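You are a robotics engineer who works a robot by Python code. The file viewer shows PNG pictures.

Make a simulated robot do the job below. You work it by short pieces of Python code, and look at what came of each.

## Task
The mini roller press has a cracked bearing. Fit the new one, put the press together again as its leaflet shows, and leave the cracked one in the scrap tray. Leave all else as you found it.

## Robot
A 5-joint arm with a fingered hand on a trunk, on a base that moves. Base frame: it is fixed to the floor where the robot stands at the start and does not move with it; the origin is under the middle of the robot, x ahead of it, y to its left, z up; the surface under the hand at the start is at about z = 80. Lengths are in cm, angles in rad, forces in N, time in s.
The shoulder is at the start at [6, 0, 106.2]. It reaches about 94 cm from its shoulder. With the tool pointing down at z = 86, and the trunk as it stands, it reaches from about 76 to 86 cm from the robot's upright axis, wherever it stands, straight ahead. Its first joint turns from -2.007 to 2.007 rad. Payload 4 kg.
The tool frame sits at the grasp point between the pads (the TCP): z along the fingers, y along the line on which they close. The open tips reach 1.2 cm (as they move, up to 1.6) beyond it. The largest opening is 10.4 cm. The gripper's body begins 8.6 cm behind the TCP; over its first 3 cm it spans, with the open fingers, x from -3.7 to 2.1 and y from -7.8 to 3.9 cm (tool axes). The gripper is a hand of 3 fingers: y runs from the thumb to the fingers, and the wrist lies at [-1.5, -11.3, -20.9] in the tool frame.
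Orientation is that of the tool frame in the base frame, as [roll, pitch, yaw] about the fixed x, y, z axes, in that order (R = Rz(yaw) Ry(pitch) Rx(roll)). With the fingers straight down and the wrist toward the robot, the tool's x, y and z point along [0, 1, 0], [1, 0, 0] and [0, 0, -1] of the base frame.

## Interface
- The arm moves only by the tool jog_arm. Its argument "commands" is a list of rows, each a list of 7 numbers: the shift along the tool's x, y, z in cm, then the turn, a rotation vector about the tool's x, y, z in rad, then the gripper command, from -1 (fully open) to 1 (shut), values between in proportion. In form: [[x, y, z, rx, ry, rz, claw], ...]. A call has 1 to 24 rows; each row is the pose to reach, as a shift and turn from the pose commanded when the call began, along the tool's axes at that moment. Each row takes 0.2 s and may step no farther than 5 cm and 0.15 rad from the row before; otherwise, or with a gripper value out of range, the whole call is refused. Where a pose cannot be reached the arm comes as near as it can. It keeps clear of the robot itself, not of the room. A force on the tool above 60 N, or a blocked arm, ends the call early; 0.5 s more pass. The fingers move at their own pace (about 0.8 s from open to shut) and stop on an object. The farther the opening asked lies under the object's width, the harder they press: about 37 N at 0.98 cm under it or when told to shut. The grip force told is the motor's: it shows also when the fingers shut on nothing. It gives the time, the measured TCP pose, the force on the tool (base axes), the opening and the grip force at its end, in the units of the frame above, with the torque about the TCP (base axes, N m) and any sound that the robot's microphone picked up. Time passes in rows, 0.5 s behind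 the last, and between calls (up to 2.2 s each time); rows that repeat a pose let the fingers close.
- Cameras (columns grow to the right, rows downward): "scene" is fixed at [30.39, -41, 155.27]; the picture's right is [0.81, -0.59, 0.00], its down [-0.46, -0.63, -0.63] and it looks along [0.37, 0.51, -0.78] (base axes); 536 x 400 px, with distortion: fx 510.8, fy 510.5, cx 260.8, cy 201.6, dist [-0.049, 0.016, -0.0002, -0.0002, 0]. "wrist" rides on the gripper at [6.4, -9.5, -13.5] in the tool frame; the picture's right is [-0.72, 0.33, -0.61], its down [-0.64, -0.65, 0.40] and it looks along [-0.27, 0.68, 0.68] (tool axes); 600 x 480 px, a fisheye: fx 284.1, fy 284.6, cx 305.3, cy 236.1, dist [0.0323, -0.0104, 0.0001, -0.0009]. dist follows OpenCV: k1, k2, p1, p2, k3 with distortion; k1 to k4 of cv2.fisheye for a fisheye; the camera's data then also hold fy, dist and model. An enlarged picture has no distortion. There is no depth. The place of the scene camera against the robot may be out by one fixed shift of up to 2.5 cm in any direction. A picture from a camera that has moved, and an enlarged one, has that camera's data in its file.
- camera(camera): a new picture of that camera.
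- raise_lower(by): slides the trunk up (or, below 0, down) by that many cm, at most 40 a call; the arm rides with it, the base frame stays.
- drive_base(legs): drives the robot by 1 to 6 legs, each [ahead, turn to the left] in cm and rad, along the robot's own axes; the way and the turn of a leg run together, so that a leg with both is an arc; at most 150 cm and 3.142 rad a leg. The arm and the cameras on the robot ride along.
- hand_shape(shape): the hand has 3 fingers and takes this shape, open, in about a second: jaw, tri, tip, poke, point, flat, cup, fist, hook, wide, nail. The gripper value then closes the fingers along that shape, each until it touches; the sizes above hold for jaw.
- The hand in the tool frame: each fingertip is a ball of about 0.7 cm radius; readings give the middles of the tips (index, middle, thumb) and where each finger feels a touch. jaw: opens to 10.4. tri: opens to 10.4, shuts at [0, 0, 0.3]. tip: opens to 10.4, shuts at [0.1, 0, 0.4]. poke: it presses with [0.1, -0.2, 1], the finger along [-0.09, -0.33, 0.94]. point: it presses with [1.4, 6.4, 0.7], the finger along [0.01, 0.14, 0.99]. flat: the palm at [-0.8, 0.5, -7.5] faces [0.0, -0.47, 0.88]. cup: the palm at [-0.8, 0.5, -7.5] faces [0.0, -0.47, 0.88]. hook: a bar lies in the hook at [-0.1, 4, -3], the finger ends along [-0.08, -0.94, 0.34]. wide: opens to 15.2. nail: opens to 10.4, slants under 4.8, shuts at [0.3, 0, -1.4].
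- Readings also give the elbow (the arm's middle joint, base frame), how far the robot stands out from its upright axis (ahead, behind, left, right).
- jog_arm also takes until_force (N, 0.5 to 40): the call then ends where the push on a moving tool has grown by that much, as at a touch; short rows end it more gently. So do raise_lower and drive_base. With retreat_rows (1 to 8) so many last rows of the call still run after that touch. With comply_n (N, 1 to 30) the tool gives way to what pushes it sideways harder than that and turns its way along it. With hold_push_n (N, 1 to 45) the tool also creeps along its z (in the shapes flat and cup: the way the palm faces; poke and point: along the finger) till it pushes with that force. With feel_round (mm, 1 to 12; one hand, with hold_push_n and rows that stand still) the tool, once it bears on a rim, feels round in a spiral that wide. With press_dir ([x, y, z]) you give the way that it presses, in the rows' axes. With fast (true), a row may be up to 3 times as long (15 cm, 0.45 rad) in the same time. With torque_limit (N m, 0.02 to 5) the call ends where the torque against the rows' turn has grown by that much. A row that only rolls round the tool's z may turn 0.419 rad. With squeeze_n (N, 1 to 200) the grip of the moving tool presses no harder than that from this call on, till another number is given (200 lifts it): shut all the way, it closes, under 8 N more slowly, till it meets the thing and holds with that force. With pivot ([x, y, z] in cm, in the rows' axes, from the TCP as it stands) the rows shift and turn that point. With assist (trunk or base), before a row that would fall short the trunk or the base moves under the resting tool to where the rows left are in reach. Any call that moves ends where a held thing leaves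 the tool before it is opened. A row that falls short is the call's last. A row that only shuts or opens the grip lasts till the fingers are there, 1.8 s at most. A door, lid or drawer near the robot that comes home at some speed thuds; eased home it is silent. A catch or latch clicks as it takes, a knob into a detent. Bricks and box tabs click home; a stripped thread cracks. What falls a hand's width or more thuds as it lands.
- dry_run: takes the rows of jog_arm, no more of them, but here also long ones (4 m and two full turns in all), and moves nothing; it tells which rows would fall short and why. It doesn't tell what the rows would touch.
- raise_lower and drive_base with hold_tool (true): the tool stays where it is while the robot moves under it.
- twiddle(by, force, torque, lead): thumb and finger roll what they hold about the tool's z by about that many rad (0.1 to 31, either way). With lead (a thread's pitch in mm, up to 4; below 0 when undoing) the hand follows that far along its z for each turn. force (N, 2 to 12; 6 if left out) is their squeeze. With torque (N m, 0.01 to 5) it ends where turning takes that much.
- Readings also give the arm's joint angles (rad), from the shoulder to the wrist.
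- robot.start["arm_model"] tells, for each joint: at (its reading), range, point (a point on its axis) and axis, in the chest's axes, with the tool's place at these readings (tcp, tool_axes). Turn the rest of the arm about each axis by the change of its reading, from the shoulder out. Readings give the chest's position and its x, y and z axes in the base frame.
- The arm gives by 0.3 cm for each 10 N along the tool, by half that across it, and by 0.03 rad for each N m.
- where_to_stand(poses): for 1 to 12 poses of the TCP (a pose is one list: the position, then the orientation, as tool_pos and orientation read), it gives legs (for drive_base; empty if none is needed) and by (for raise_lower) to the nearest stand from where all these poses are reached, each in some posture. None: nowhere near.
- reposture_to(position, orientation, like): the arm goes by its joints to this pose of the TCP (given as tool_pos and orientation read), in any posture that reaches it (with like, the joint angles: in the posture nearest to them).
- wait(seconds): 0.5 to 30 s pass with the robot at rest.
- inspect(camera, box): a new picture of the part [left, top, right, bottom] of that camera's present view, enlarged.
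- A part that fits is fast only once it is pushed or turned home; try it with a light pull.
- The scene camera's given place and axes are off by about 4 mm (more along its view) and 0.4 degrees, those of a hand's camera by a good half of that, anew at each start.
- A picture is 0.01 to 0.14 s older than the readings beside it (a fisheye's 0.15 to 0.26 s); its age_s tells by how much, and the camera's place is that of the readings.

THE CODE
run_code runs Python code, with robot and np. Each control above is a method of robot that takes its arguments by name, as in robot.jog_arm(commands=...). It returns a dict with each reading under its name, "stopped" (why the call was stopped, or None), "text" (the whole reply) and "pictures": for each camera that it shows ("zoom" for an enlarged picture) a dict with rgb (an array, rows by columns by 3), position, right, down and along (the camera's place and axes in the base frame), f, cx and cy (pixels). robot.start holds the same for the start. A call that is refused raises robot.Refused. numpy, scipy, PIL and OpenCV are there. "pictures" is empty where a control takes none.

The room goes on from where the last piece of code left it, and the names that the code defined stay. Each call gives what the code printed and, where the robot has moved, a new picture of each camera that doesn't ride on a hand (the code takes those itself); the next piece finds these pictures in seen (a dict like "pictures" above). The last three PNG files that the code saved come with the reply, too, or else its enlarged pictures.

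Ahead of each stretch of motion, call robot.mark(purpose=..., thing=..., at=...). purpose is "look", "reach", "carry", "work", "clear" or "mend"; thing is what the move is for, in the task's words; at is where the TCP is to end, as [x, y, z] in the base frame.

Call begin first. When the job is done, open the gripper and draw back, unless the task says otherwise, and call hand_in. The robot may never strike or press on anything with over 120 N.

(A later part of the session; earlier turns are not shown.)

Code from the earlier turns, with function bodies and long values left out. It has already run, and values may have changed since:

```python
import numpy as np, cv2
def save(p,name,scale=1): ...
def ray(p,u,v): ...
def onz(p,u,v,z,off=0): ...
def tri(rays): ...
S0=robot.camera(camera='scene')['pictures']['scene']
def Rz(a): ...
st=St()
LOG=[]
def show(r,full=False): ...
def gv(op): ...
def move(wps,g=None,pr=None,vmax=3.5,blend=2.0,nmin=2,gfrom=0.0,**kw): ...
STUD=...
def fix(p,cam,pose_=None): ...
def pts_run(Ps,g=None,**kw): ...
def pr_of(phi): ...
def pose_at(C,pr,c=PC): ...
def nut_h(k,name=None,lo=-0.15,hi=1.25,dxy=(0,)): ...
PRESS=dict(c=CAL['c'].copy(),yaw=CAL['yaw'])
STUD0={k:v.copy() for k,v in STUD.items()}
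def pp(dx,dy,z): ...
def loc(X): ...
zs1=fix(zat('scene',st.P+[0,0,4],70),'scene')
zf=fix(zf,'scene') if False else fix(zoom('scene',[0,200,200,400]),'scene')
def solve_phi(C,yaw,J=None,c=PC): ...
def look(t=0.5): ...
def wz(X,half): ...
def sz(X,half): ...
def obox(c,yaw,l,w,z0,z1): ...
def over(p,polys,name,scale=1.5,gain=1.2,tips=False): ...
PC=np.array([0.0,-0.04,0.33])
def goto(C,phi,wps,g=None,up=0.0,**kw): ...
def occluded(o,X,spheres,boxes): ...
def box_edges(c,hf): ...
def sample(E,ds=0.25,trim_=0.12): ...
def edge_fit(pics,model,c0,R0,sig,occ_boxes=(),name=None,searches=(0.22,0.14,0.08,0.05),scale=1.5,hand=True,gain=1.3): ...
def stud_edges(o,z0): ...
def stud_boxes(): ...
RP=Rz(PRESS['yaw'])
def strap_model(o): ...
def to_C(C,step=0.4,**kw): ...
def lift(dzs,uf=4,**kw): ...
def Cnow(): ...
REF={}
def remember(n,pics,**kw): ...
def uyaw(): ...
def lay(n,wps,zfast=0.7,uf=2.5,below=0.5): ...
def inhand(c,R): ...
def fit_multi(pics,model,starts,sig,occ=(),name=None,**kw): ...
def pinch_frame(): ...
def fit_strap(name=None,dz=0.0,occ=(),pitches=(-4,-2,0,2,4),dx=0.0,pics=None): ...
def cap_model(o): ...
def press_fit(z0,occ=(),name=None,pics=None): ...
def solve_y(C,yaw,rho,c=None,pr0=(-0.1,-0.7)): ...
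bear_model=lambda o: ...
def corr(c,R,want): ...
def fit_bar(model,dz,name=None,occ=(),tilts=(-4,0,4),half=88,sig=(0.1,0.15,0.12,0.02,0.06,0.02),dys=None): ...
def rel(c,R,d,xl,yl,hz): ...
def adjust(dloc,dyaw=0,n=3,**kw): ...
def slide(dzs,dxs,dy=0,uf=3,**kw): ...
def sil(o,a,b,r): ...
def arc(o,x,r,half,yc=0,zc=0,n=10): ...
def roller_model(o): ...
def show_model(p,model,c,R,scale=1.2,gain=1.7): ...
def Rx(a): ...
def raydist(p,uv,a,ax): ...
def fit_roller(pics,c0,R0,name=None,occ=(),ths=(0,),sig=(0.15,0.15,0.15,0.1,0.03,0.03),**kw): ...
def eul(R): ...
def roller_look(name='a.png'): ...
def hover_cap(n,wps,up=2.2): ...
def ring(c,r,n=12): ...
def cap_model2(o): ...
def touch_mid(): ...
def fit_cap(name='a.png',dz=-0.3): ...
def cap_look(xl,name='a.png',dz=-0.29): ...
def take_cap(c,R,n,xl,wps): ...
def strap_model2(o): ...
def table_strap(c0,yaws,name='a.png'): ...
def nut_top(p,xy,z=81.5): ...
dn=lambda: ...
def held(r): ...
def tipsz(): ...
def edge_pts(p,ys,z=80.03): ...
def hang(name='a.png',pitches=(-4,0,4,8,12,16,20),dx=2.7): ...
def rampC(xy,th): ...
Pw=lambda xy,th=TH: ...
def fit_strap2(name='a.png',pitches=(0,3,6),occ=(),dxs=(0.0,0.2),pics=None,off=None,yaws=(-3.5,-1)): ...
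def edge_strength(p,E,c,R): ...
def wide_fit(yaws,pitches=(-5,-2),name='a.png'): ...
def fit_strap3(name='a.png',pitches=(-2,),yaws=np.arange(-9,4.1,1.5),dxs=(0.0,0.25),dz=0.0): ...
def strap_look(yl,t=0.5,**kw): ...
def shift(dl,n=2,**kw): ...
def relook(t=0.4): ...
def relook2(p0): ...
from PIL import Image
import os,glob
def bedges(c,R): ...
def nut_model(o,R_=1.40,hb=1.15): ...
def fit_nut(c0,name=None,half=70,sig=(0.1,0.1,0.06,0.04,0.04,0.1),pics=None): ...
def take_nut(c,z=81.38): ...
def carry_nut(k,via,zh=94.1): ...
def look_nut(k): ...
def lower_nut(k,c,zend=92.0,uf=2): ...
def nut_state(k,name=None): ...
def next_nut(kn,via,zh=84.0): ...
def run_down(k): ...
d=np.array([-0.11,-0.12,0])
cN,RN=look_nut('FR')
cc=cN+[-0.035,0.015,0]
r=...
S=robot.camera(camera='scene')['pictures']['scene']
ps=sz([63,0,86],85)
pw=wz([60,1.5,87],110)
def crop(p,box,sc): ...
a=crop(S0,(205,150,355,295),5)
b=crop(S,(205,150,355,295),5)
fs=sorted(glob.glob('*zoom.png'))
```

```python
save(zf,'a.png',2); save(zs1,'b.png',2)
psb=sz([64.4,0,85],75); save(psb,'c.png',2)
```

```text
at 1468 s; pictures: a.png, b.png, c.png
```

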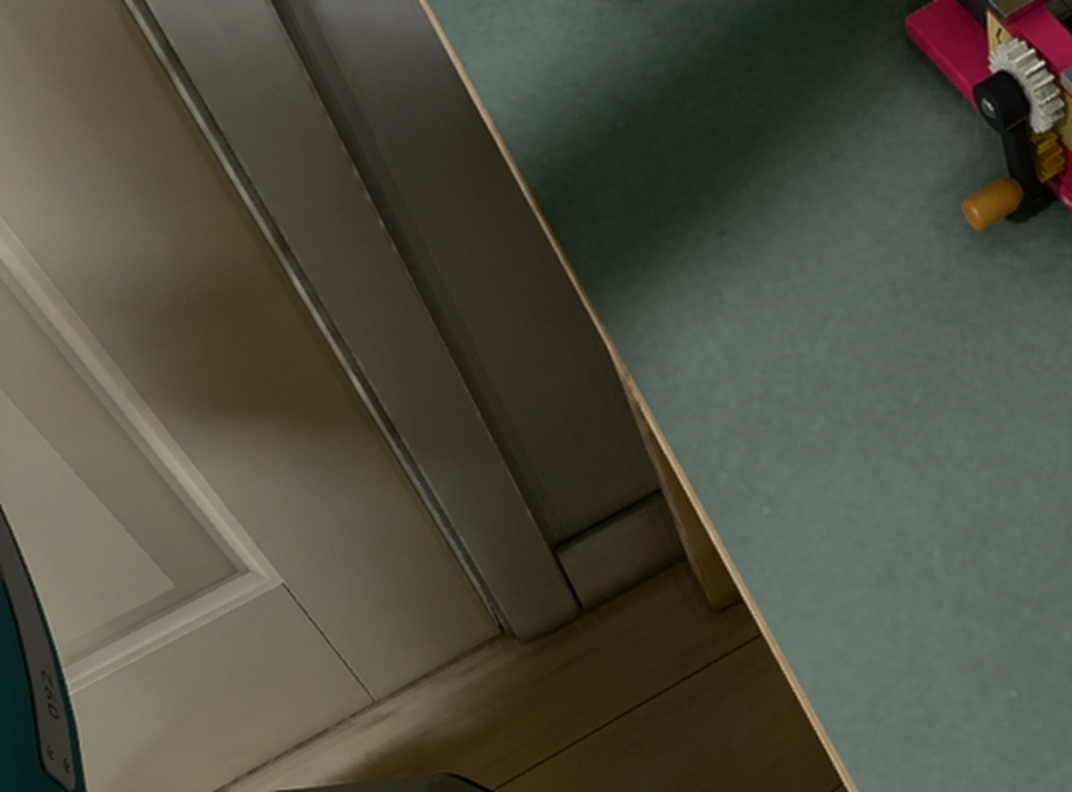

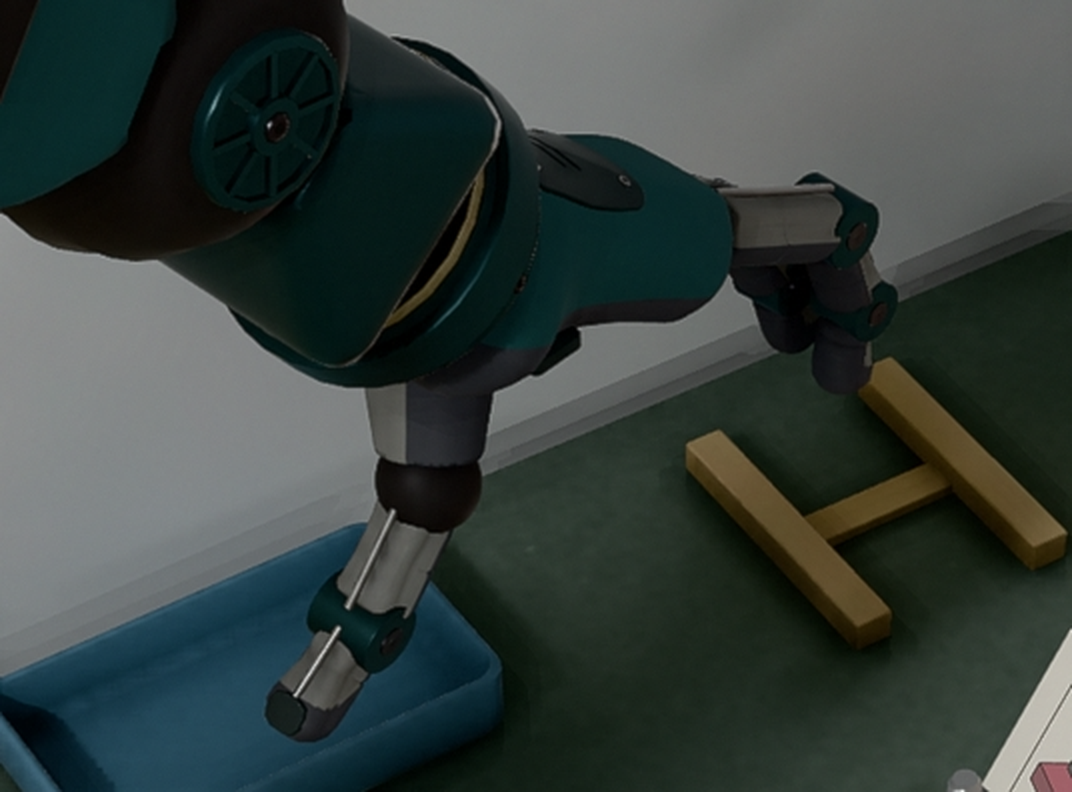

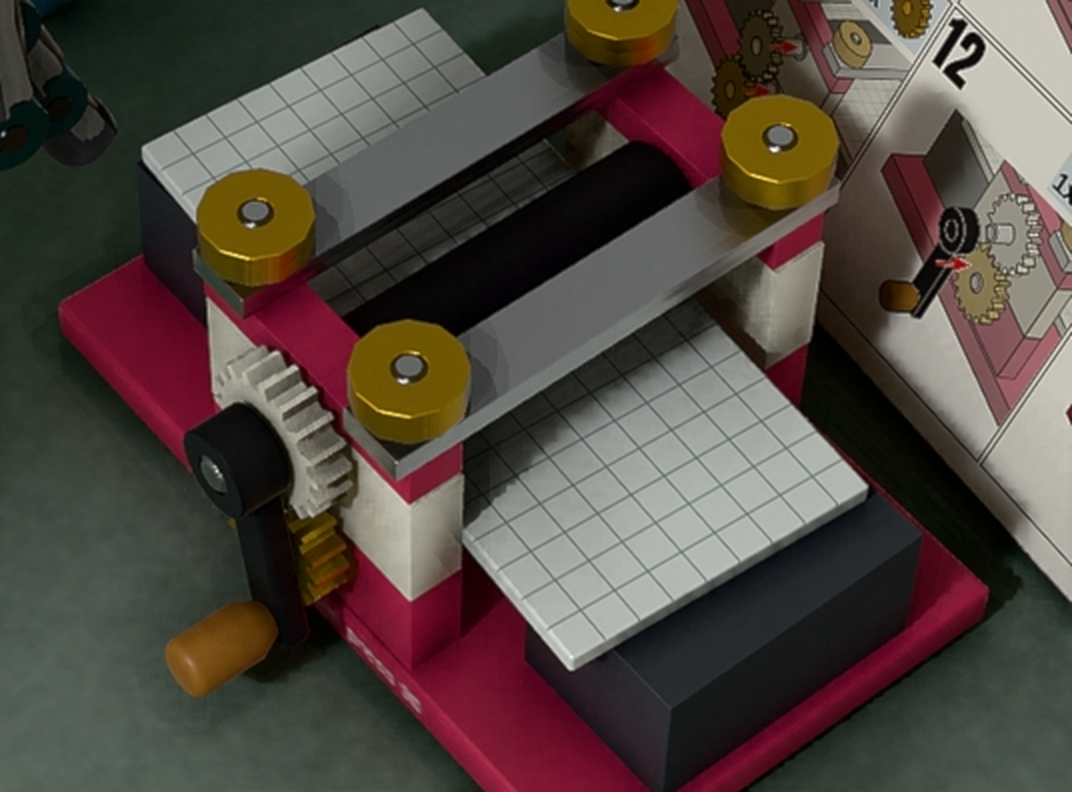

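```python
f2=lambda u,v,s:((u+0.5)/s-0.5,(v+0.5)/s-0.5)
pairs={'near left':((142,149),(273,267)),'far left':((423,9),(422,148)),'near right':((573,660),(688,632))}
zz=[]
for k,(a,b) in pairs.items():
    X,e=tri([ray(psb,*f2(*a,2)),ray(pw,*f2(*b,1.6))]); print(k,loc(X),e); zz.append(X[2])
zb=np.mean(zz)
now_=[loc(onz(psb,*f2(u,v,2),zb)) for u,v in ((142,149),(423,9),(868,485),(573,660))]
print('now',np.round(now_,2))
print('block R top',[np.round(loc(onz(psb,*f2(u,v,2),zb-0.4)),2) for u,v in ((671,708),(920,538))])
S0f=fix(S0,'scene'); c0_=np.mean([STUD0[k] for k in STUD0],0); y0_=np.arctan2(*(STUD0['FL']+STUD0['FR']-STUD0['NL']-STUD0['NR'])[1::-1])
def loc0(X): v=Rz(-y0_)@(X-c0_); v[2]=X[2]; return v
st_=[loc0(onz(S0f,205+f2(u,v,5)[0],150+f2(u,v,5)[1],zb)) for u,v in ((113,177),(308,70),(638,402),(433,530))]
print('start',np.round(st_,2))
for nm,q in (('now',now_),('start',st_)):
    q=np.array(q); d=q[0]+q[1]-q[2]-q[3]; print(nm,'centre',q.mean(0),'yaw',np.degrees(np.arctan2(d[1],d[0]))-90,'L',np.linalg.norm(d)/2,'W',np.linalg.norm(q[1]+q[2]-q[0]-q[3])/2)
pl=sz([80,-12,88],40)
lf=robot.inspect(camera='scene',box=[390,245,460,320])['pictures']['zoom']; save(lf,'a.png',1.5)
lf=robot.inspect(camera='scene',box=[465,175,536,245])['pictures']['zoom']; save(lf,'b.png',1.5)
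lf=robot.inspect(camera='scene',box=[345,200,405,270])['pictures']['zoom']; save(lf,'c.png',1.5)
```

```text
near left [-3.856 10.498 86.359] [0.024255351383428984, 0.02425535138342263]
far left [ 4.934  9.85  86.512] [0.012485630247585616, 0.012485630247607769]
near right [-5.052 -8.429 86.367] [0.10865527476266522, 0.10865527476267438]
now [[-3.86 10.48 86.41]
 [ 4.98  9.91 86.41]
 [ 3.62 -9.03 86.41]
 [-5.19 -8.5  86.41]]
block R top [array([ -4.07, -10.72,  86.01]), array([  3.76, -10.76,  86.01])]
start [[-4.54  9.55 86.41]
 [ 4.47  9.77 86.41]
 [ 4.47 -9.42 86.41]
 [-4.45 -9.46 86.41]]
now centre [-0.112  0.713 86.413] yaw -4.064573177150891 L 19.010509678211154 W 8.838671594265445
start centre [-0.013  0.109 86.413] yaw 0.14868617940479112 L 19.10225640783798 W 8.965136517803403
at 1471 s; pictures: a.png, b.png, c.png
```

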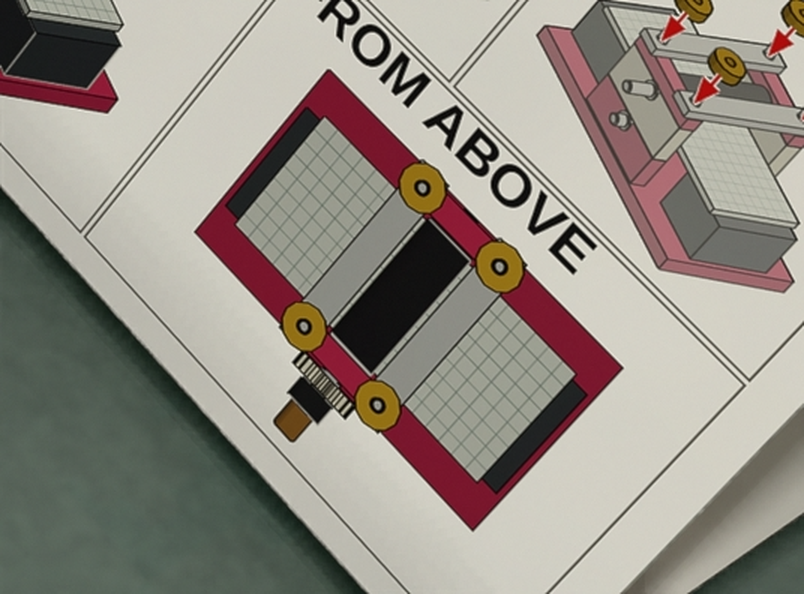

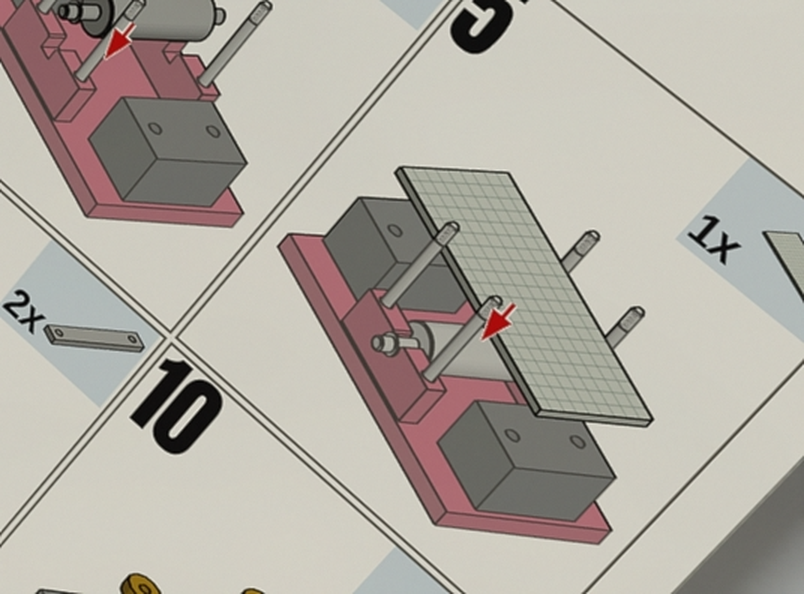

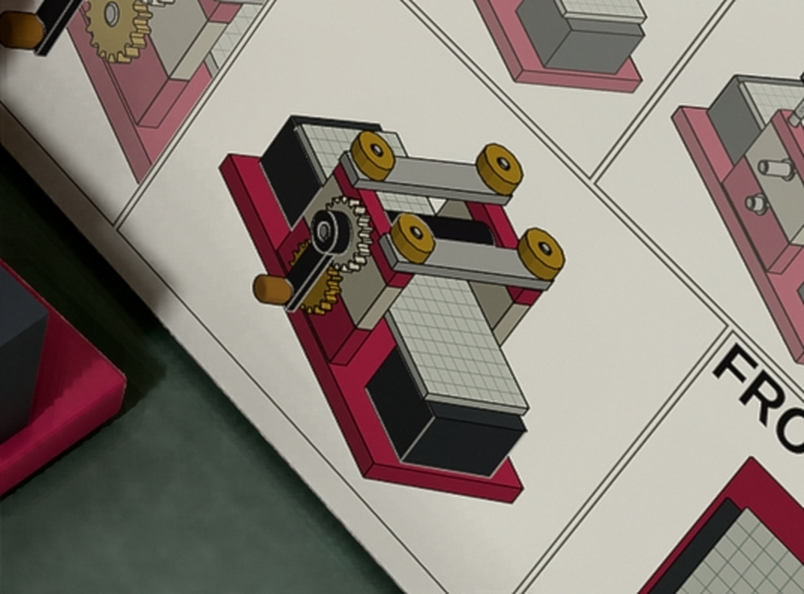

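```python
def bedbox(cx,cy,yaw):
    c=pp(cx,cy,0); return obox(c,PRESS['yaw']+np.radians(yaw),8.86,19.0,86.0,86.41)
yb=np.radians(-4.06); Cb=pp(-0.11+np.tan(yb)*8.1+0.1,-7.4,86.3); phi=solve_phi(Cb,PRESS['yaw']+yb,c=PC)[0]; print(Cb,np.degrees(phi))
Pb,Rb=pose_at(Cb,pr_of(phi),PC)
robot.mark(purpose='mend',thing='bed of the press',at=[float(a) for a in Pb])
r=goto(Cb,phi,[Pb+[-1,-0.8,12]],g=-1.0,up=1.6,blend=5)
look(); tipsz()
pw=wz(Cb,130); over(pw,bedbox(-0.11,0.71,-4.06),'w.png',tips=True)
ps=sz(Cb+[0,0,1],55); over(ps,bedbox(-0.11,0.71,-4.06),'s.png',scale=1.5,tips=True)
T=np.array(st.last['fingertips'])@st.PW[1].T+st.PW[0]; print([loc(t) for t in T[[0,2]]])
```

```text
[64.123 -5.838 86.3  ] 3.424716166620726
clock: 1473.7 | tool_pos: [64.02, -5.82, 88.25] | orientation: [-3.14, 0.042, 1.532] | contact_force: [0.9, 0.8, 1.1] | wrist_torque: [0.02, 0.03, -0.03] | finger_gap: 9.31 | finger_force: 0.0 | fingertips: [[-0.02, 5.69, 0.31], [-0.9, -0.24, -4.74], [-0.09, -5.96, 0.13]] | joints allow a turn about the tool's z of: [0.0, 0.0]
est-cmd [-0.062  0.086  0.089] [ 0.004  0.    -0.004]
tips [[69.77, -6.03, 87.99], [58.13, -5.64, 88.17]]
[array([ 5.069, -7.756, 88.008]), array([-6.553, -6.952, 88.194])]
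at 1476 s; pictures: scene, w.png, s.png
```

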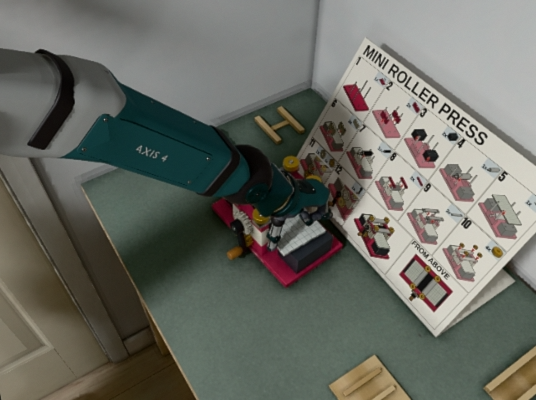

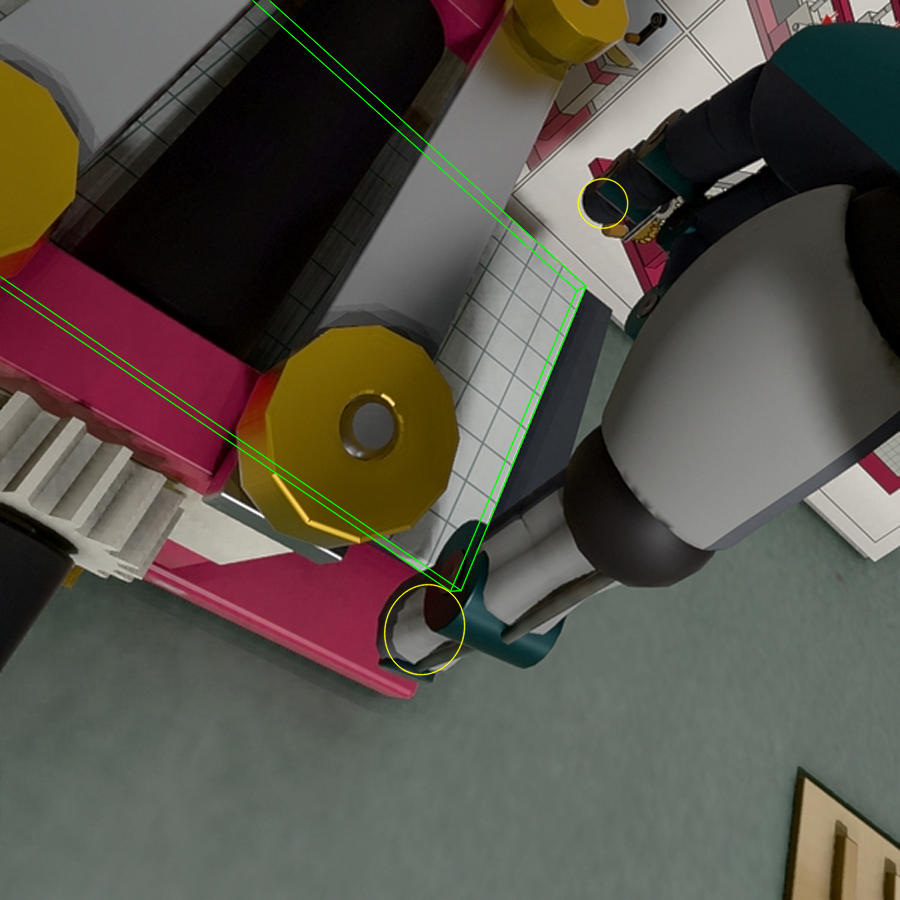

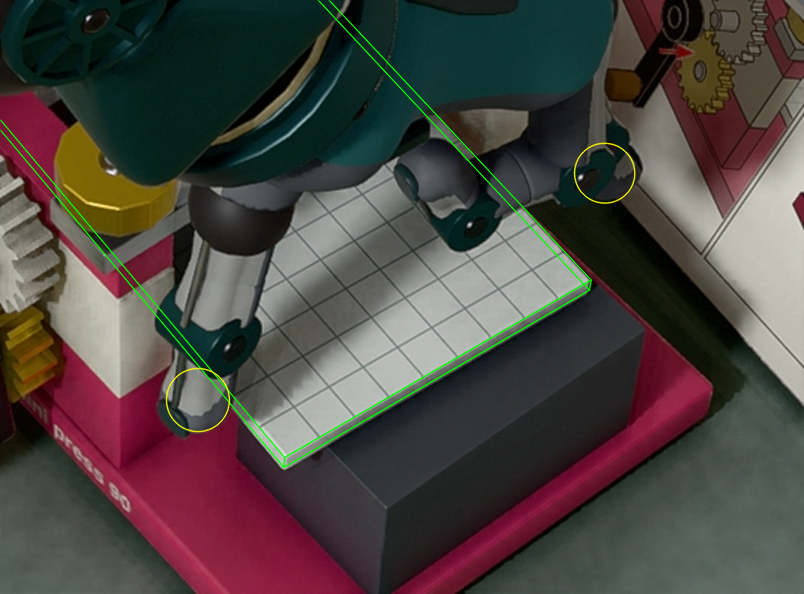

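```python
a=st.P.copy(); Pg=a+RP@np.array([0.25,0,0])-[0,0,1.68]
r=pts_run([a+(Pg-a)*t for t in (0.25,0.5,0.7,0.87,1.0)],until_force=2.5,quiet=True)
if r['stopped']: show(r)
else:
    r=pts_run([st.P]*3,g=1.0,squeeze_n=5); tipsz()
    ps=sz(Cb+[0,0,1],55); over(ps,bedbox(0,0.05,0),'s.png',scale=2)
    ps2=sz(pp(0,9,86.4),45); over(ps2,bedbox(0,0.05,0),'s2.png',scale=1.5)
```

```text
clock: 1480.5 | tool_pos: [64.39, -5.63, 86.49] | orientation: [3.141, 0.041, 1.535] | contact_force: [-0.5, 0.5, -0.4] | mean force: [-0.01, 0.0, 0.29] | wrist_torque: [0.01, -0.11, -0.01] | finger_gap: 8.94 | finger_force: 4.8 | fingertips: [[0.02, 4.93, 0.59], [-0.85, -0.3, -5.45], [0.04, -5.16, 0.31]] | touch: [[0.13, 4.31, 0.1], -, [-0.02, -4.55, 0.23]] | joints allow a turn about the tool's z of: [0.0, 0.0]
tips [[69.33, -5.82, 85.94], [59.25, -5.41, 86.2]]
touch [[68.72, -5.66, 86.42], [59.86, -5.49, 86.28]]
at 1481 s; pictures: scene, s.png, s2.png
```

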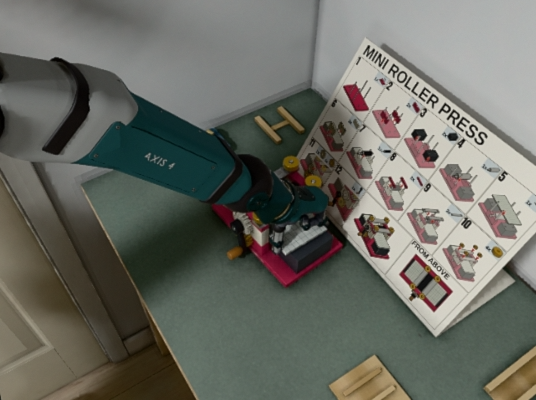

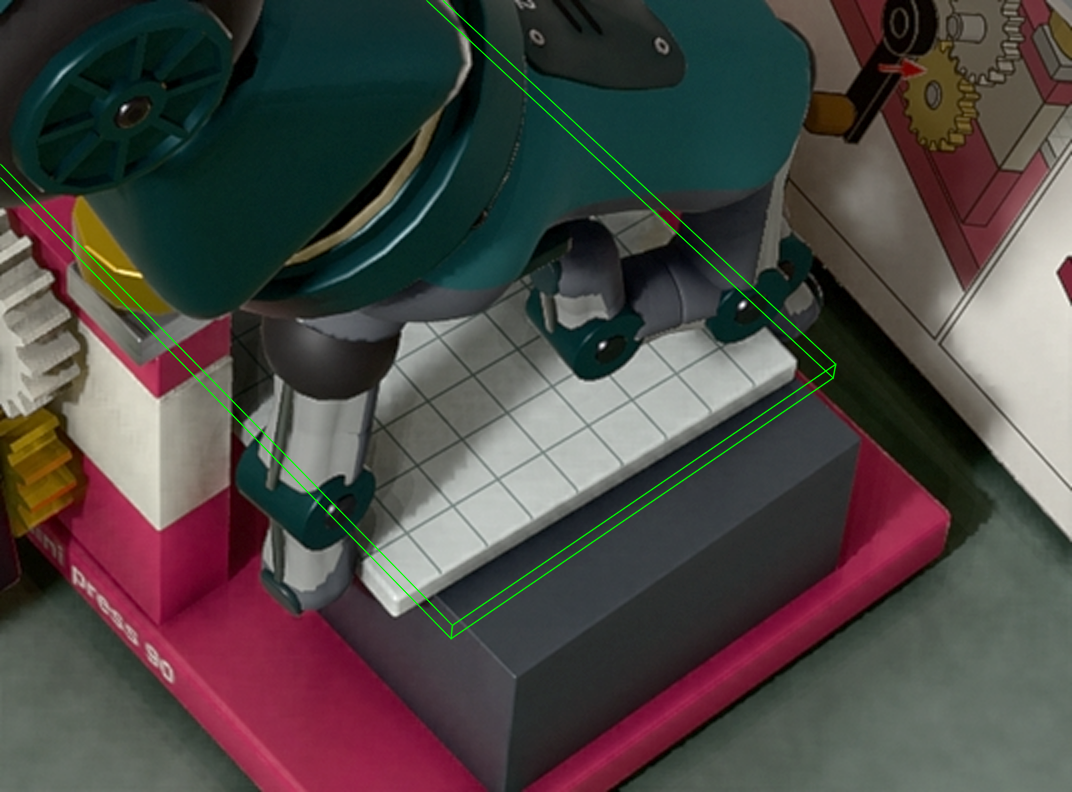

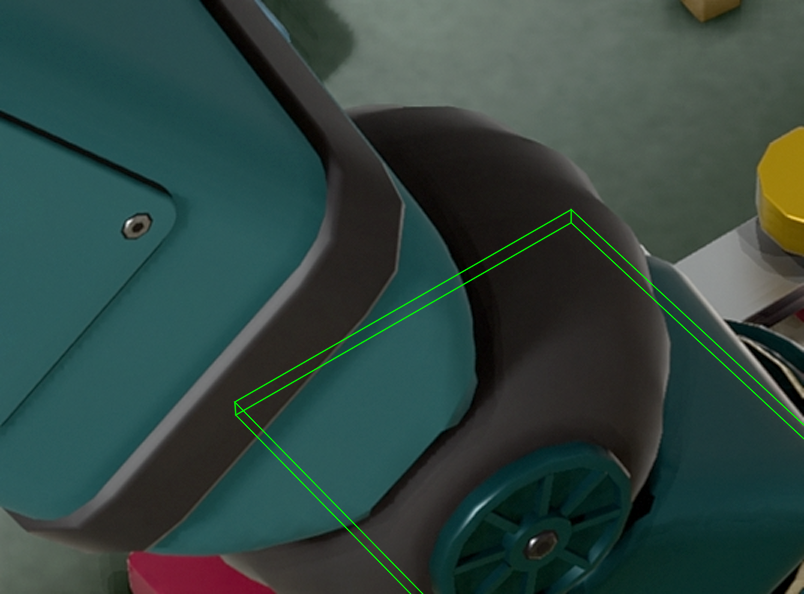

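```python
def bed_end(p,nr,fr,s=2):
    A,B=[loc(onz(p,*f2(*uv,s),86.41)) for uv in (nr,fr)]; d=B-A; yaw=np.arctan2(d[1],d[0]); m=(A+B)/2
    c=m+9.5*np.array([-np.sin(yaw),np.cos(yaw),0]); print('end',m,'yaw',np.degrees(yaw),'W',np.linalg.norm(d),'centre',c); return m,yaw,c
m,yw,cb=bed_end(ps,(397,601),(796,362))
Cl=loc(Cnow()); rel=Rz(-yw)@(Cl-cb); tgt=np.array([0,0.05,cb[2]])+rel; dl=tgt-Cl; print(dl,-np.degrees(yw))
robot.mark(purpose='mend',thing='bed of the press',at=[float(a) for a in st.P+RP@dl])
r=adjust([dl[0],dl[1],0],-np.degrees(yw),n=6,until_force=5); tipsz()
ps=sz(Cb+[0,0,1],55); over(ps,bedbox(0,0.05,0),'s.png',scale=2)
look(); pw=wz(pp(0,2,86.4),190); over(pw,bedbox(0,0.05,0),'w.png')
```

```text
end [-0.469 -8.753 86.41 ] yaw -3.1789898720715737 W 8.774528623473325 centre [ 0.057  0.733 86.41 ]
[ 0.394 -0.692  0.   ] 3.1789898720715737
clock: 1482.2 | tool_pos: [64.73, -6.36, 86.5] | orientation: [-3.136, 0.088, 1.593] | contact_force: [-0.5, 0.1, 0.6] | wrist_torque: [0.0, 0.04, -0.01] | finger_gap: 8.87 | finger_force: 4.9 | fingertips: [[0.02, 5.19, 0.48], [-0.95, -0.19, -5.68], [0.02, -4.91, 0.38]] | touch: [[-0.03, 4.53, 0.09], -, [-0.01, -4.27, 0.21]] | joints allow a turn about the tool's z of: [0.0, 0.0]
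tips [[69.95, -6.23, 86.0], [59.86, -6.44, 86.15]]
touch [[69.29, -6.26, 86.39], [60.5, -6.44, 86.32]]
est-cmd [-0.057  0.152 -0.023] [ 0.003  0.006 -0.001]
at 1483 s; pictures: scene, s.png, w.png
```

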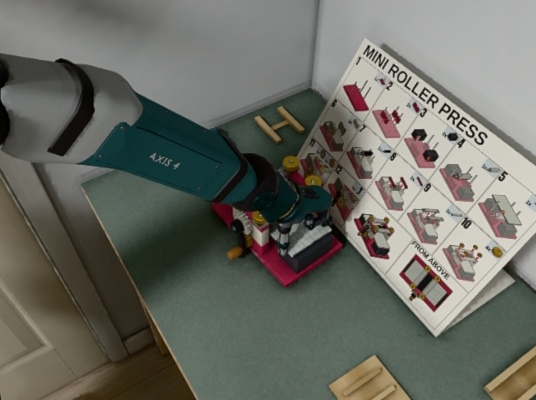

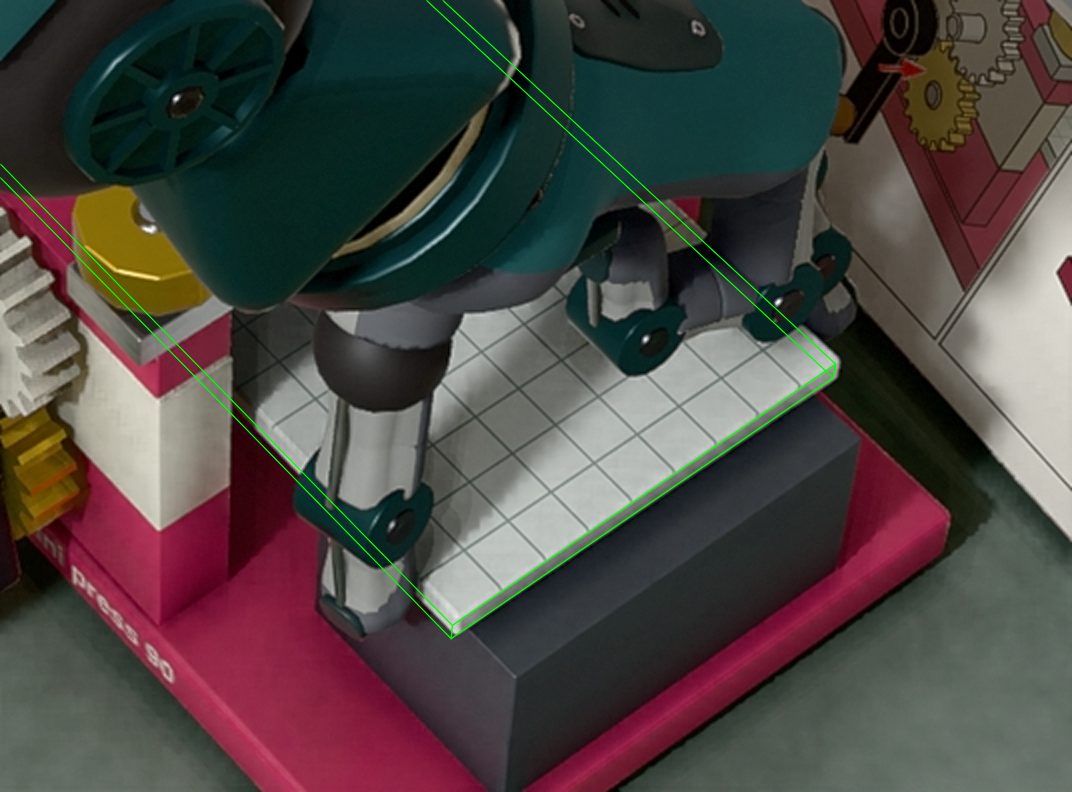

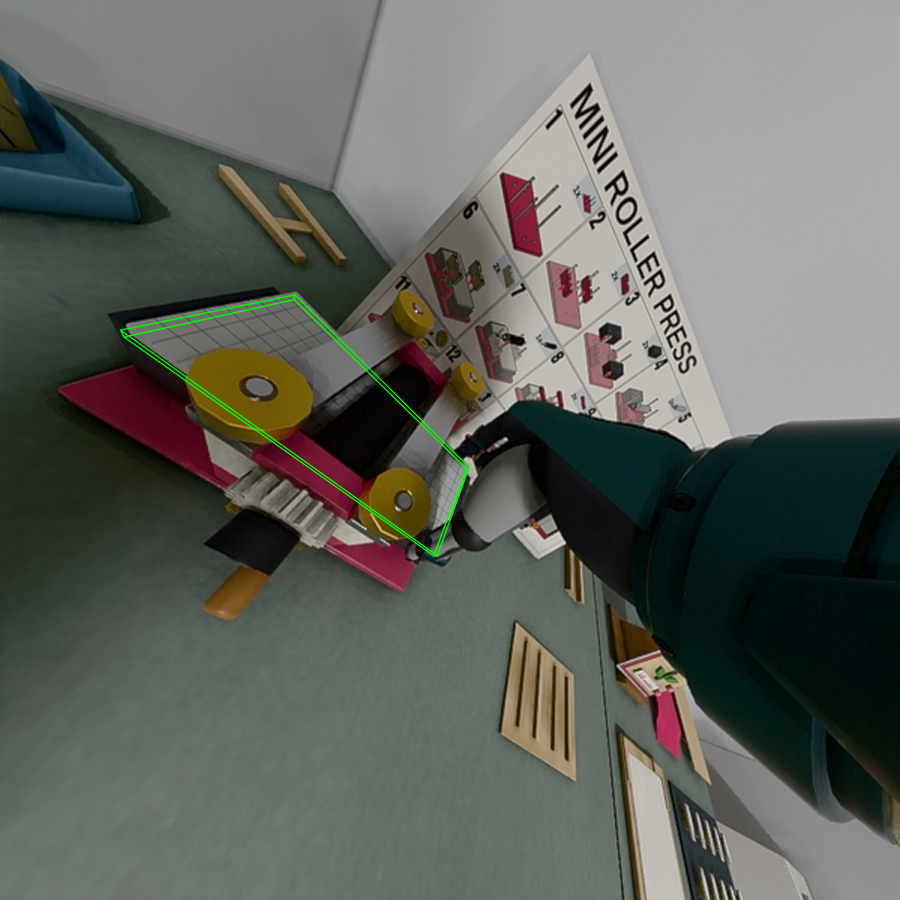

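```python
robot.mark(purpose='clear',thing='mini roller press',at=[48,-14,102])
r=pts_run([st.P]*2,g=-1.0,quiet=True); print(r['finger_force'],r['fingertips'])
if r['finger_force']<1:
    r=lift([0.5,1.2,2.2],uf=3,quiet=True)
    if not r['stopped']:
        r=move([st.P+[-0.5,-1,9],[47,-12,103]],pr=(0,0),blend=4.0,vmax=3.0); st.phi=0
        look()
        pw=wz([62,2,86],110); over(pw,bedbox(0,0.05,0),'w.png')
        pw2=wz([63,26,82],50); save(pw2,'w2.png',1.2)
        ps=sz([64,3,86],95); save(ps,'s.png',2)
```

```text
0.1 [[-0.06, 5.38, 0.46], [-0.85, -0.41, -4.81], [0.01, -5.99, 0.09]]
clock: 1492.6 | tool_pos: [46.96, -11.95, 103.1] | orientation: [3.138, 0.001, 1.293] | contact_force: [0.3, -1.2, 0.9] | wrist_torque: [0.01, -0.01, -0.03] | finger_gap: 9.49 | finger_force: 0.0 | fingertips: [[-0.06, 5.38, 0.46], [-0.85, -0.41, -4.81], [0.01, -5.99, 0.09]] | joints allow a turn about the tool's z of: [0.0, 0.0]
est-cmd [-0.048  0.101 -0.023] [-0.002 -0.     0.004]
at 1495 s; pictures: scene, w.png, w2.png, s.png
```

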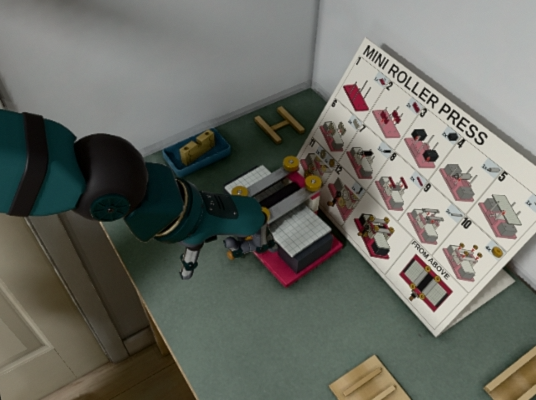

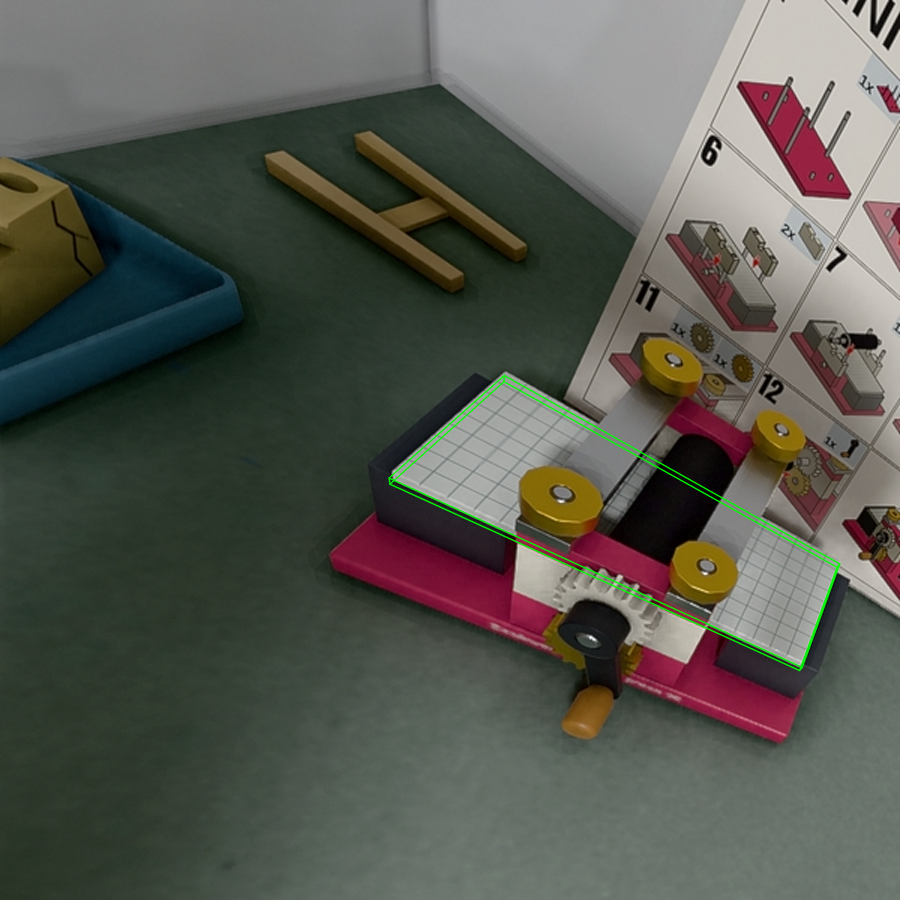

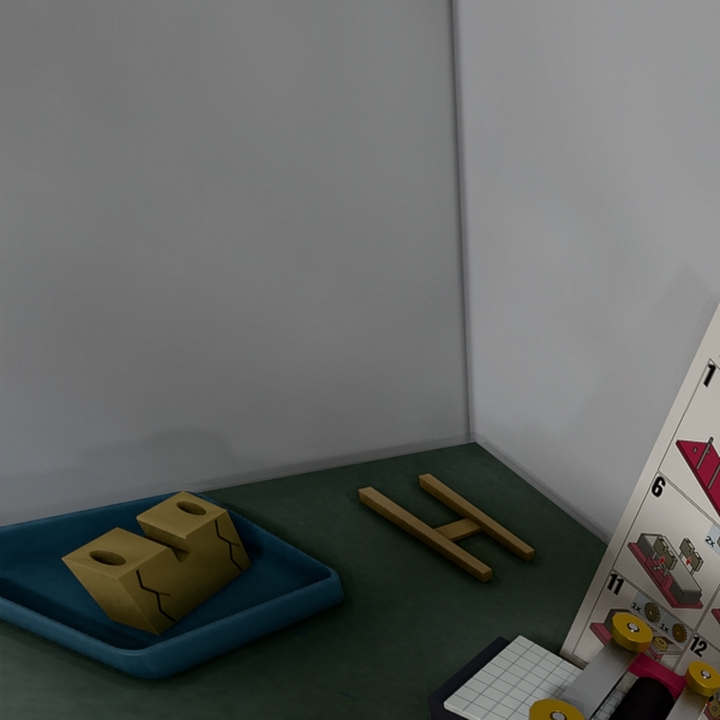

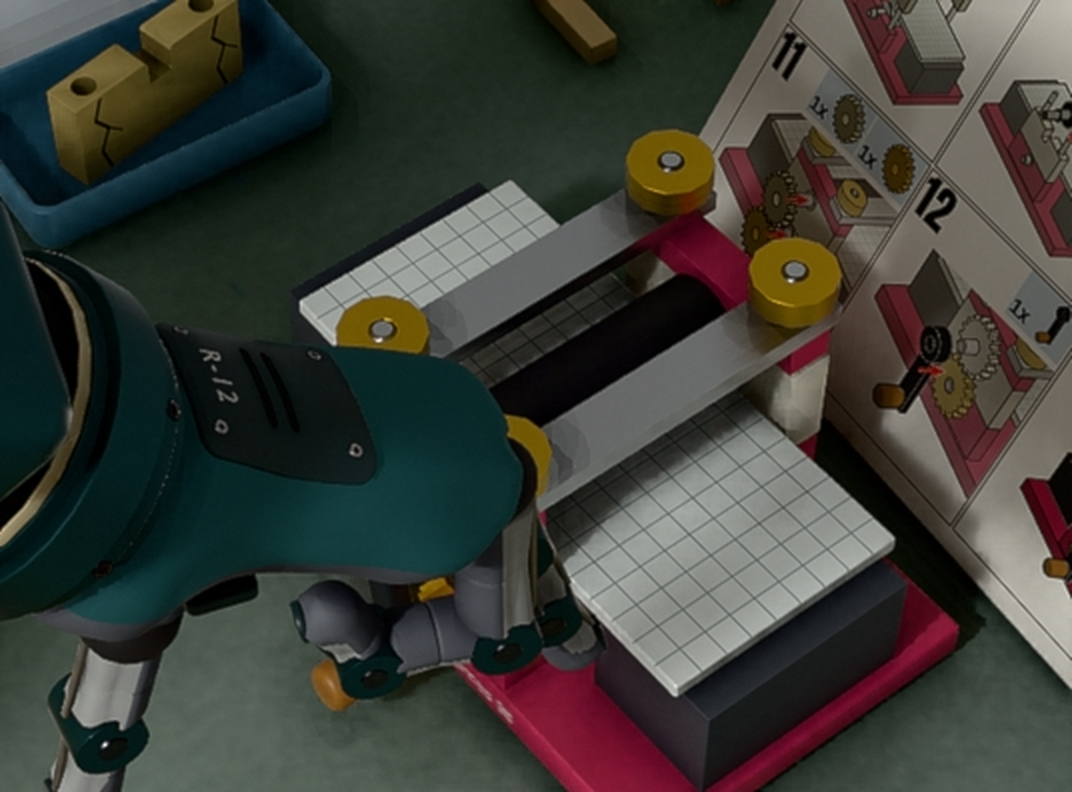

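```python
pw=wz([57,1.5,86],45); im=pw['rgb'].astype(float); Image.fromarray((255*(im/255)**0.8).astype(np.uint8)).resize((1000,1000),Image.LANCZOS).save('w.png')
S=robot.camera(camera='scene')['pictures']['scene']
d=np.abs(cv2.GaussianBlur(S['rgb'].astype(np.float32),(0,0),1)-cv2.GaussianBlur(S0['rgb'].astype(np.float32),(0,0),1)).max(2)
Image.fromarray(np.clip(d*3,0,255).astype(np.uint8)).resize((1072,800)).save('d.png')
print([l for t in LOG[-60:] for l in t.split('\n') if l.startswith(('sound','heard'))])
```

```text
[]
at 1498 s; pictures: w.png, d.png
```

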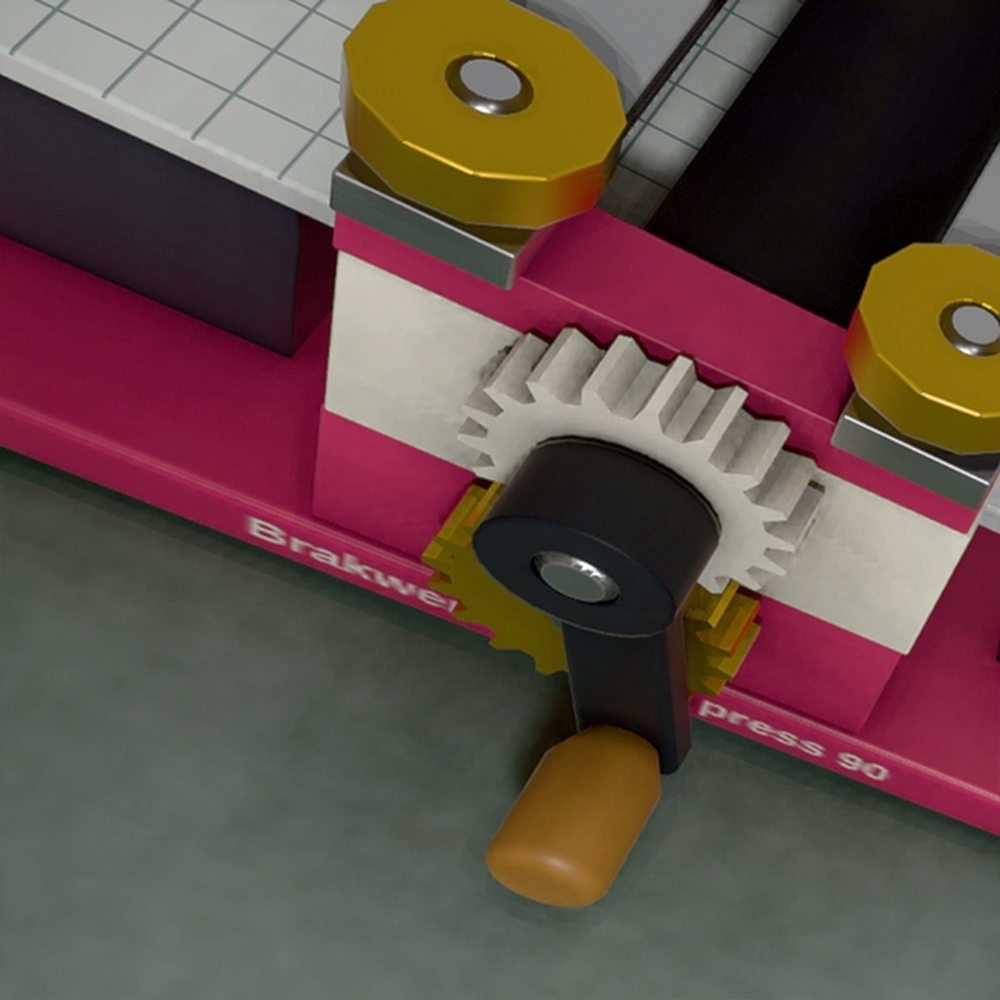

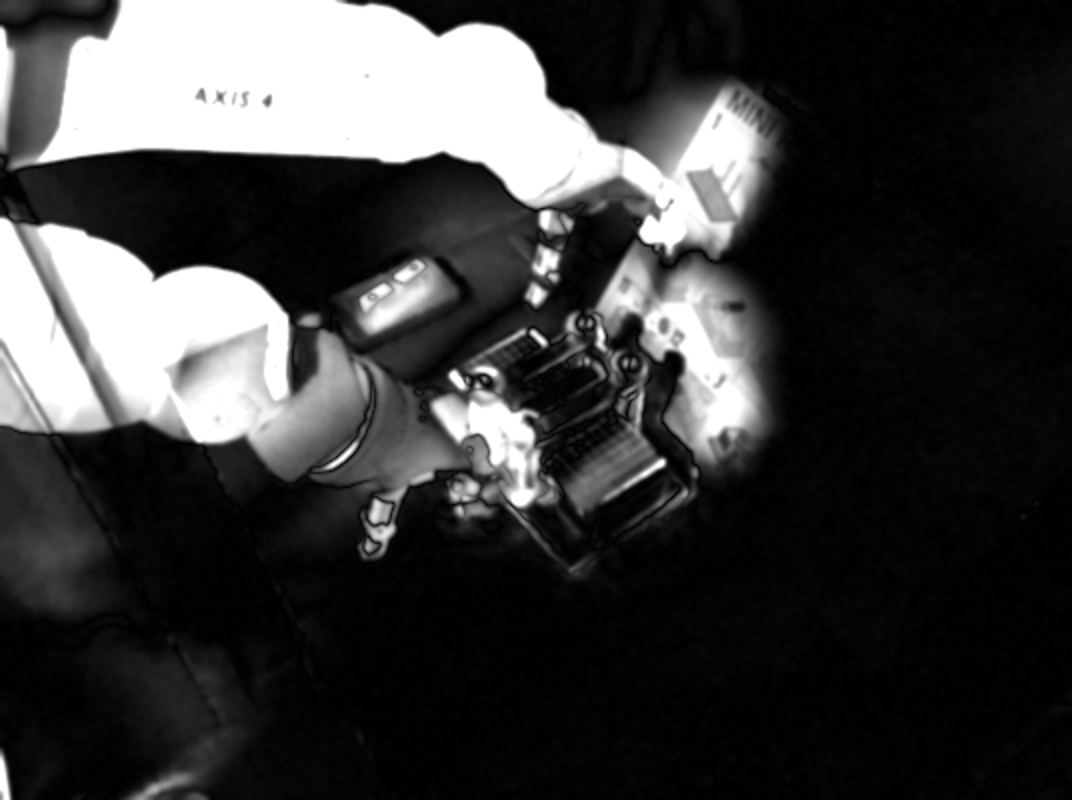

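Request:
hand_in()

```text
Handed in.
```

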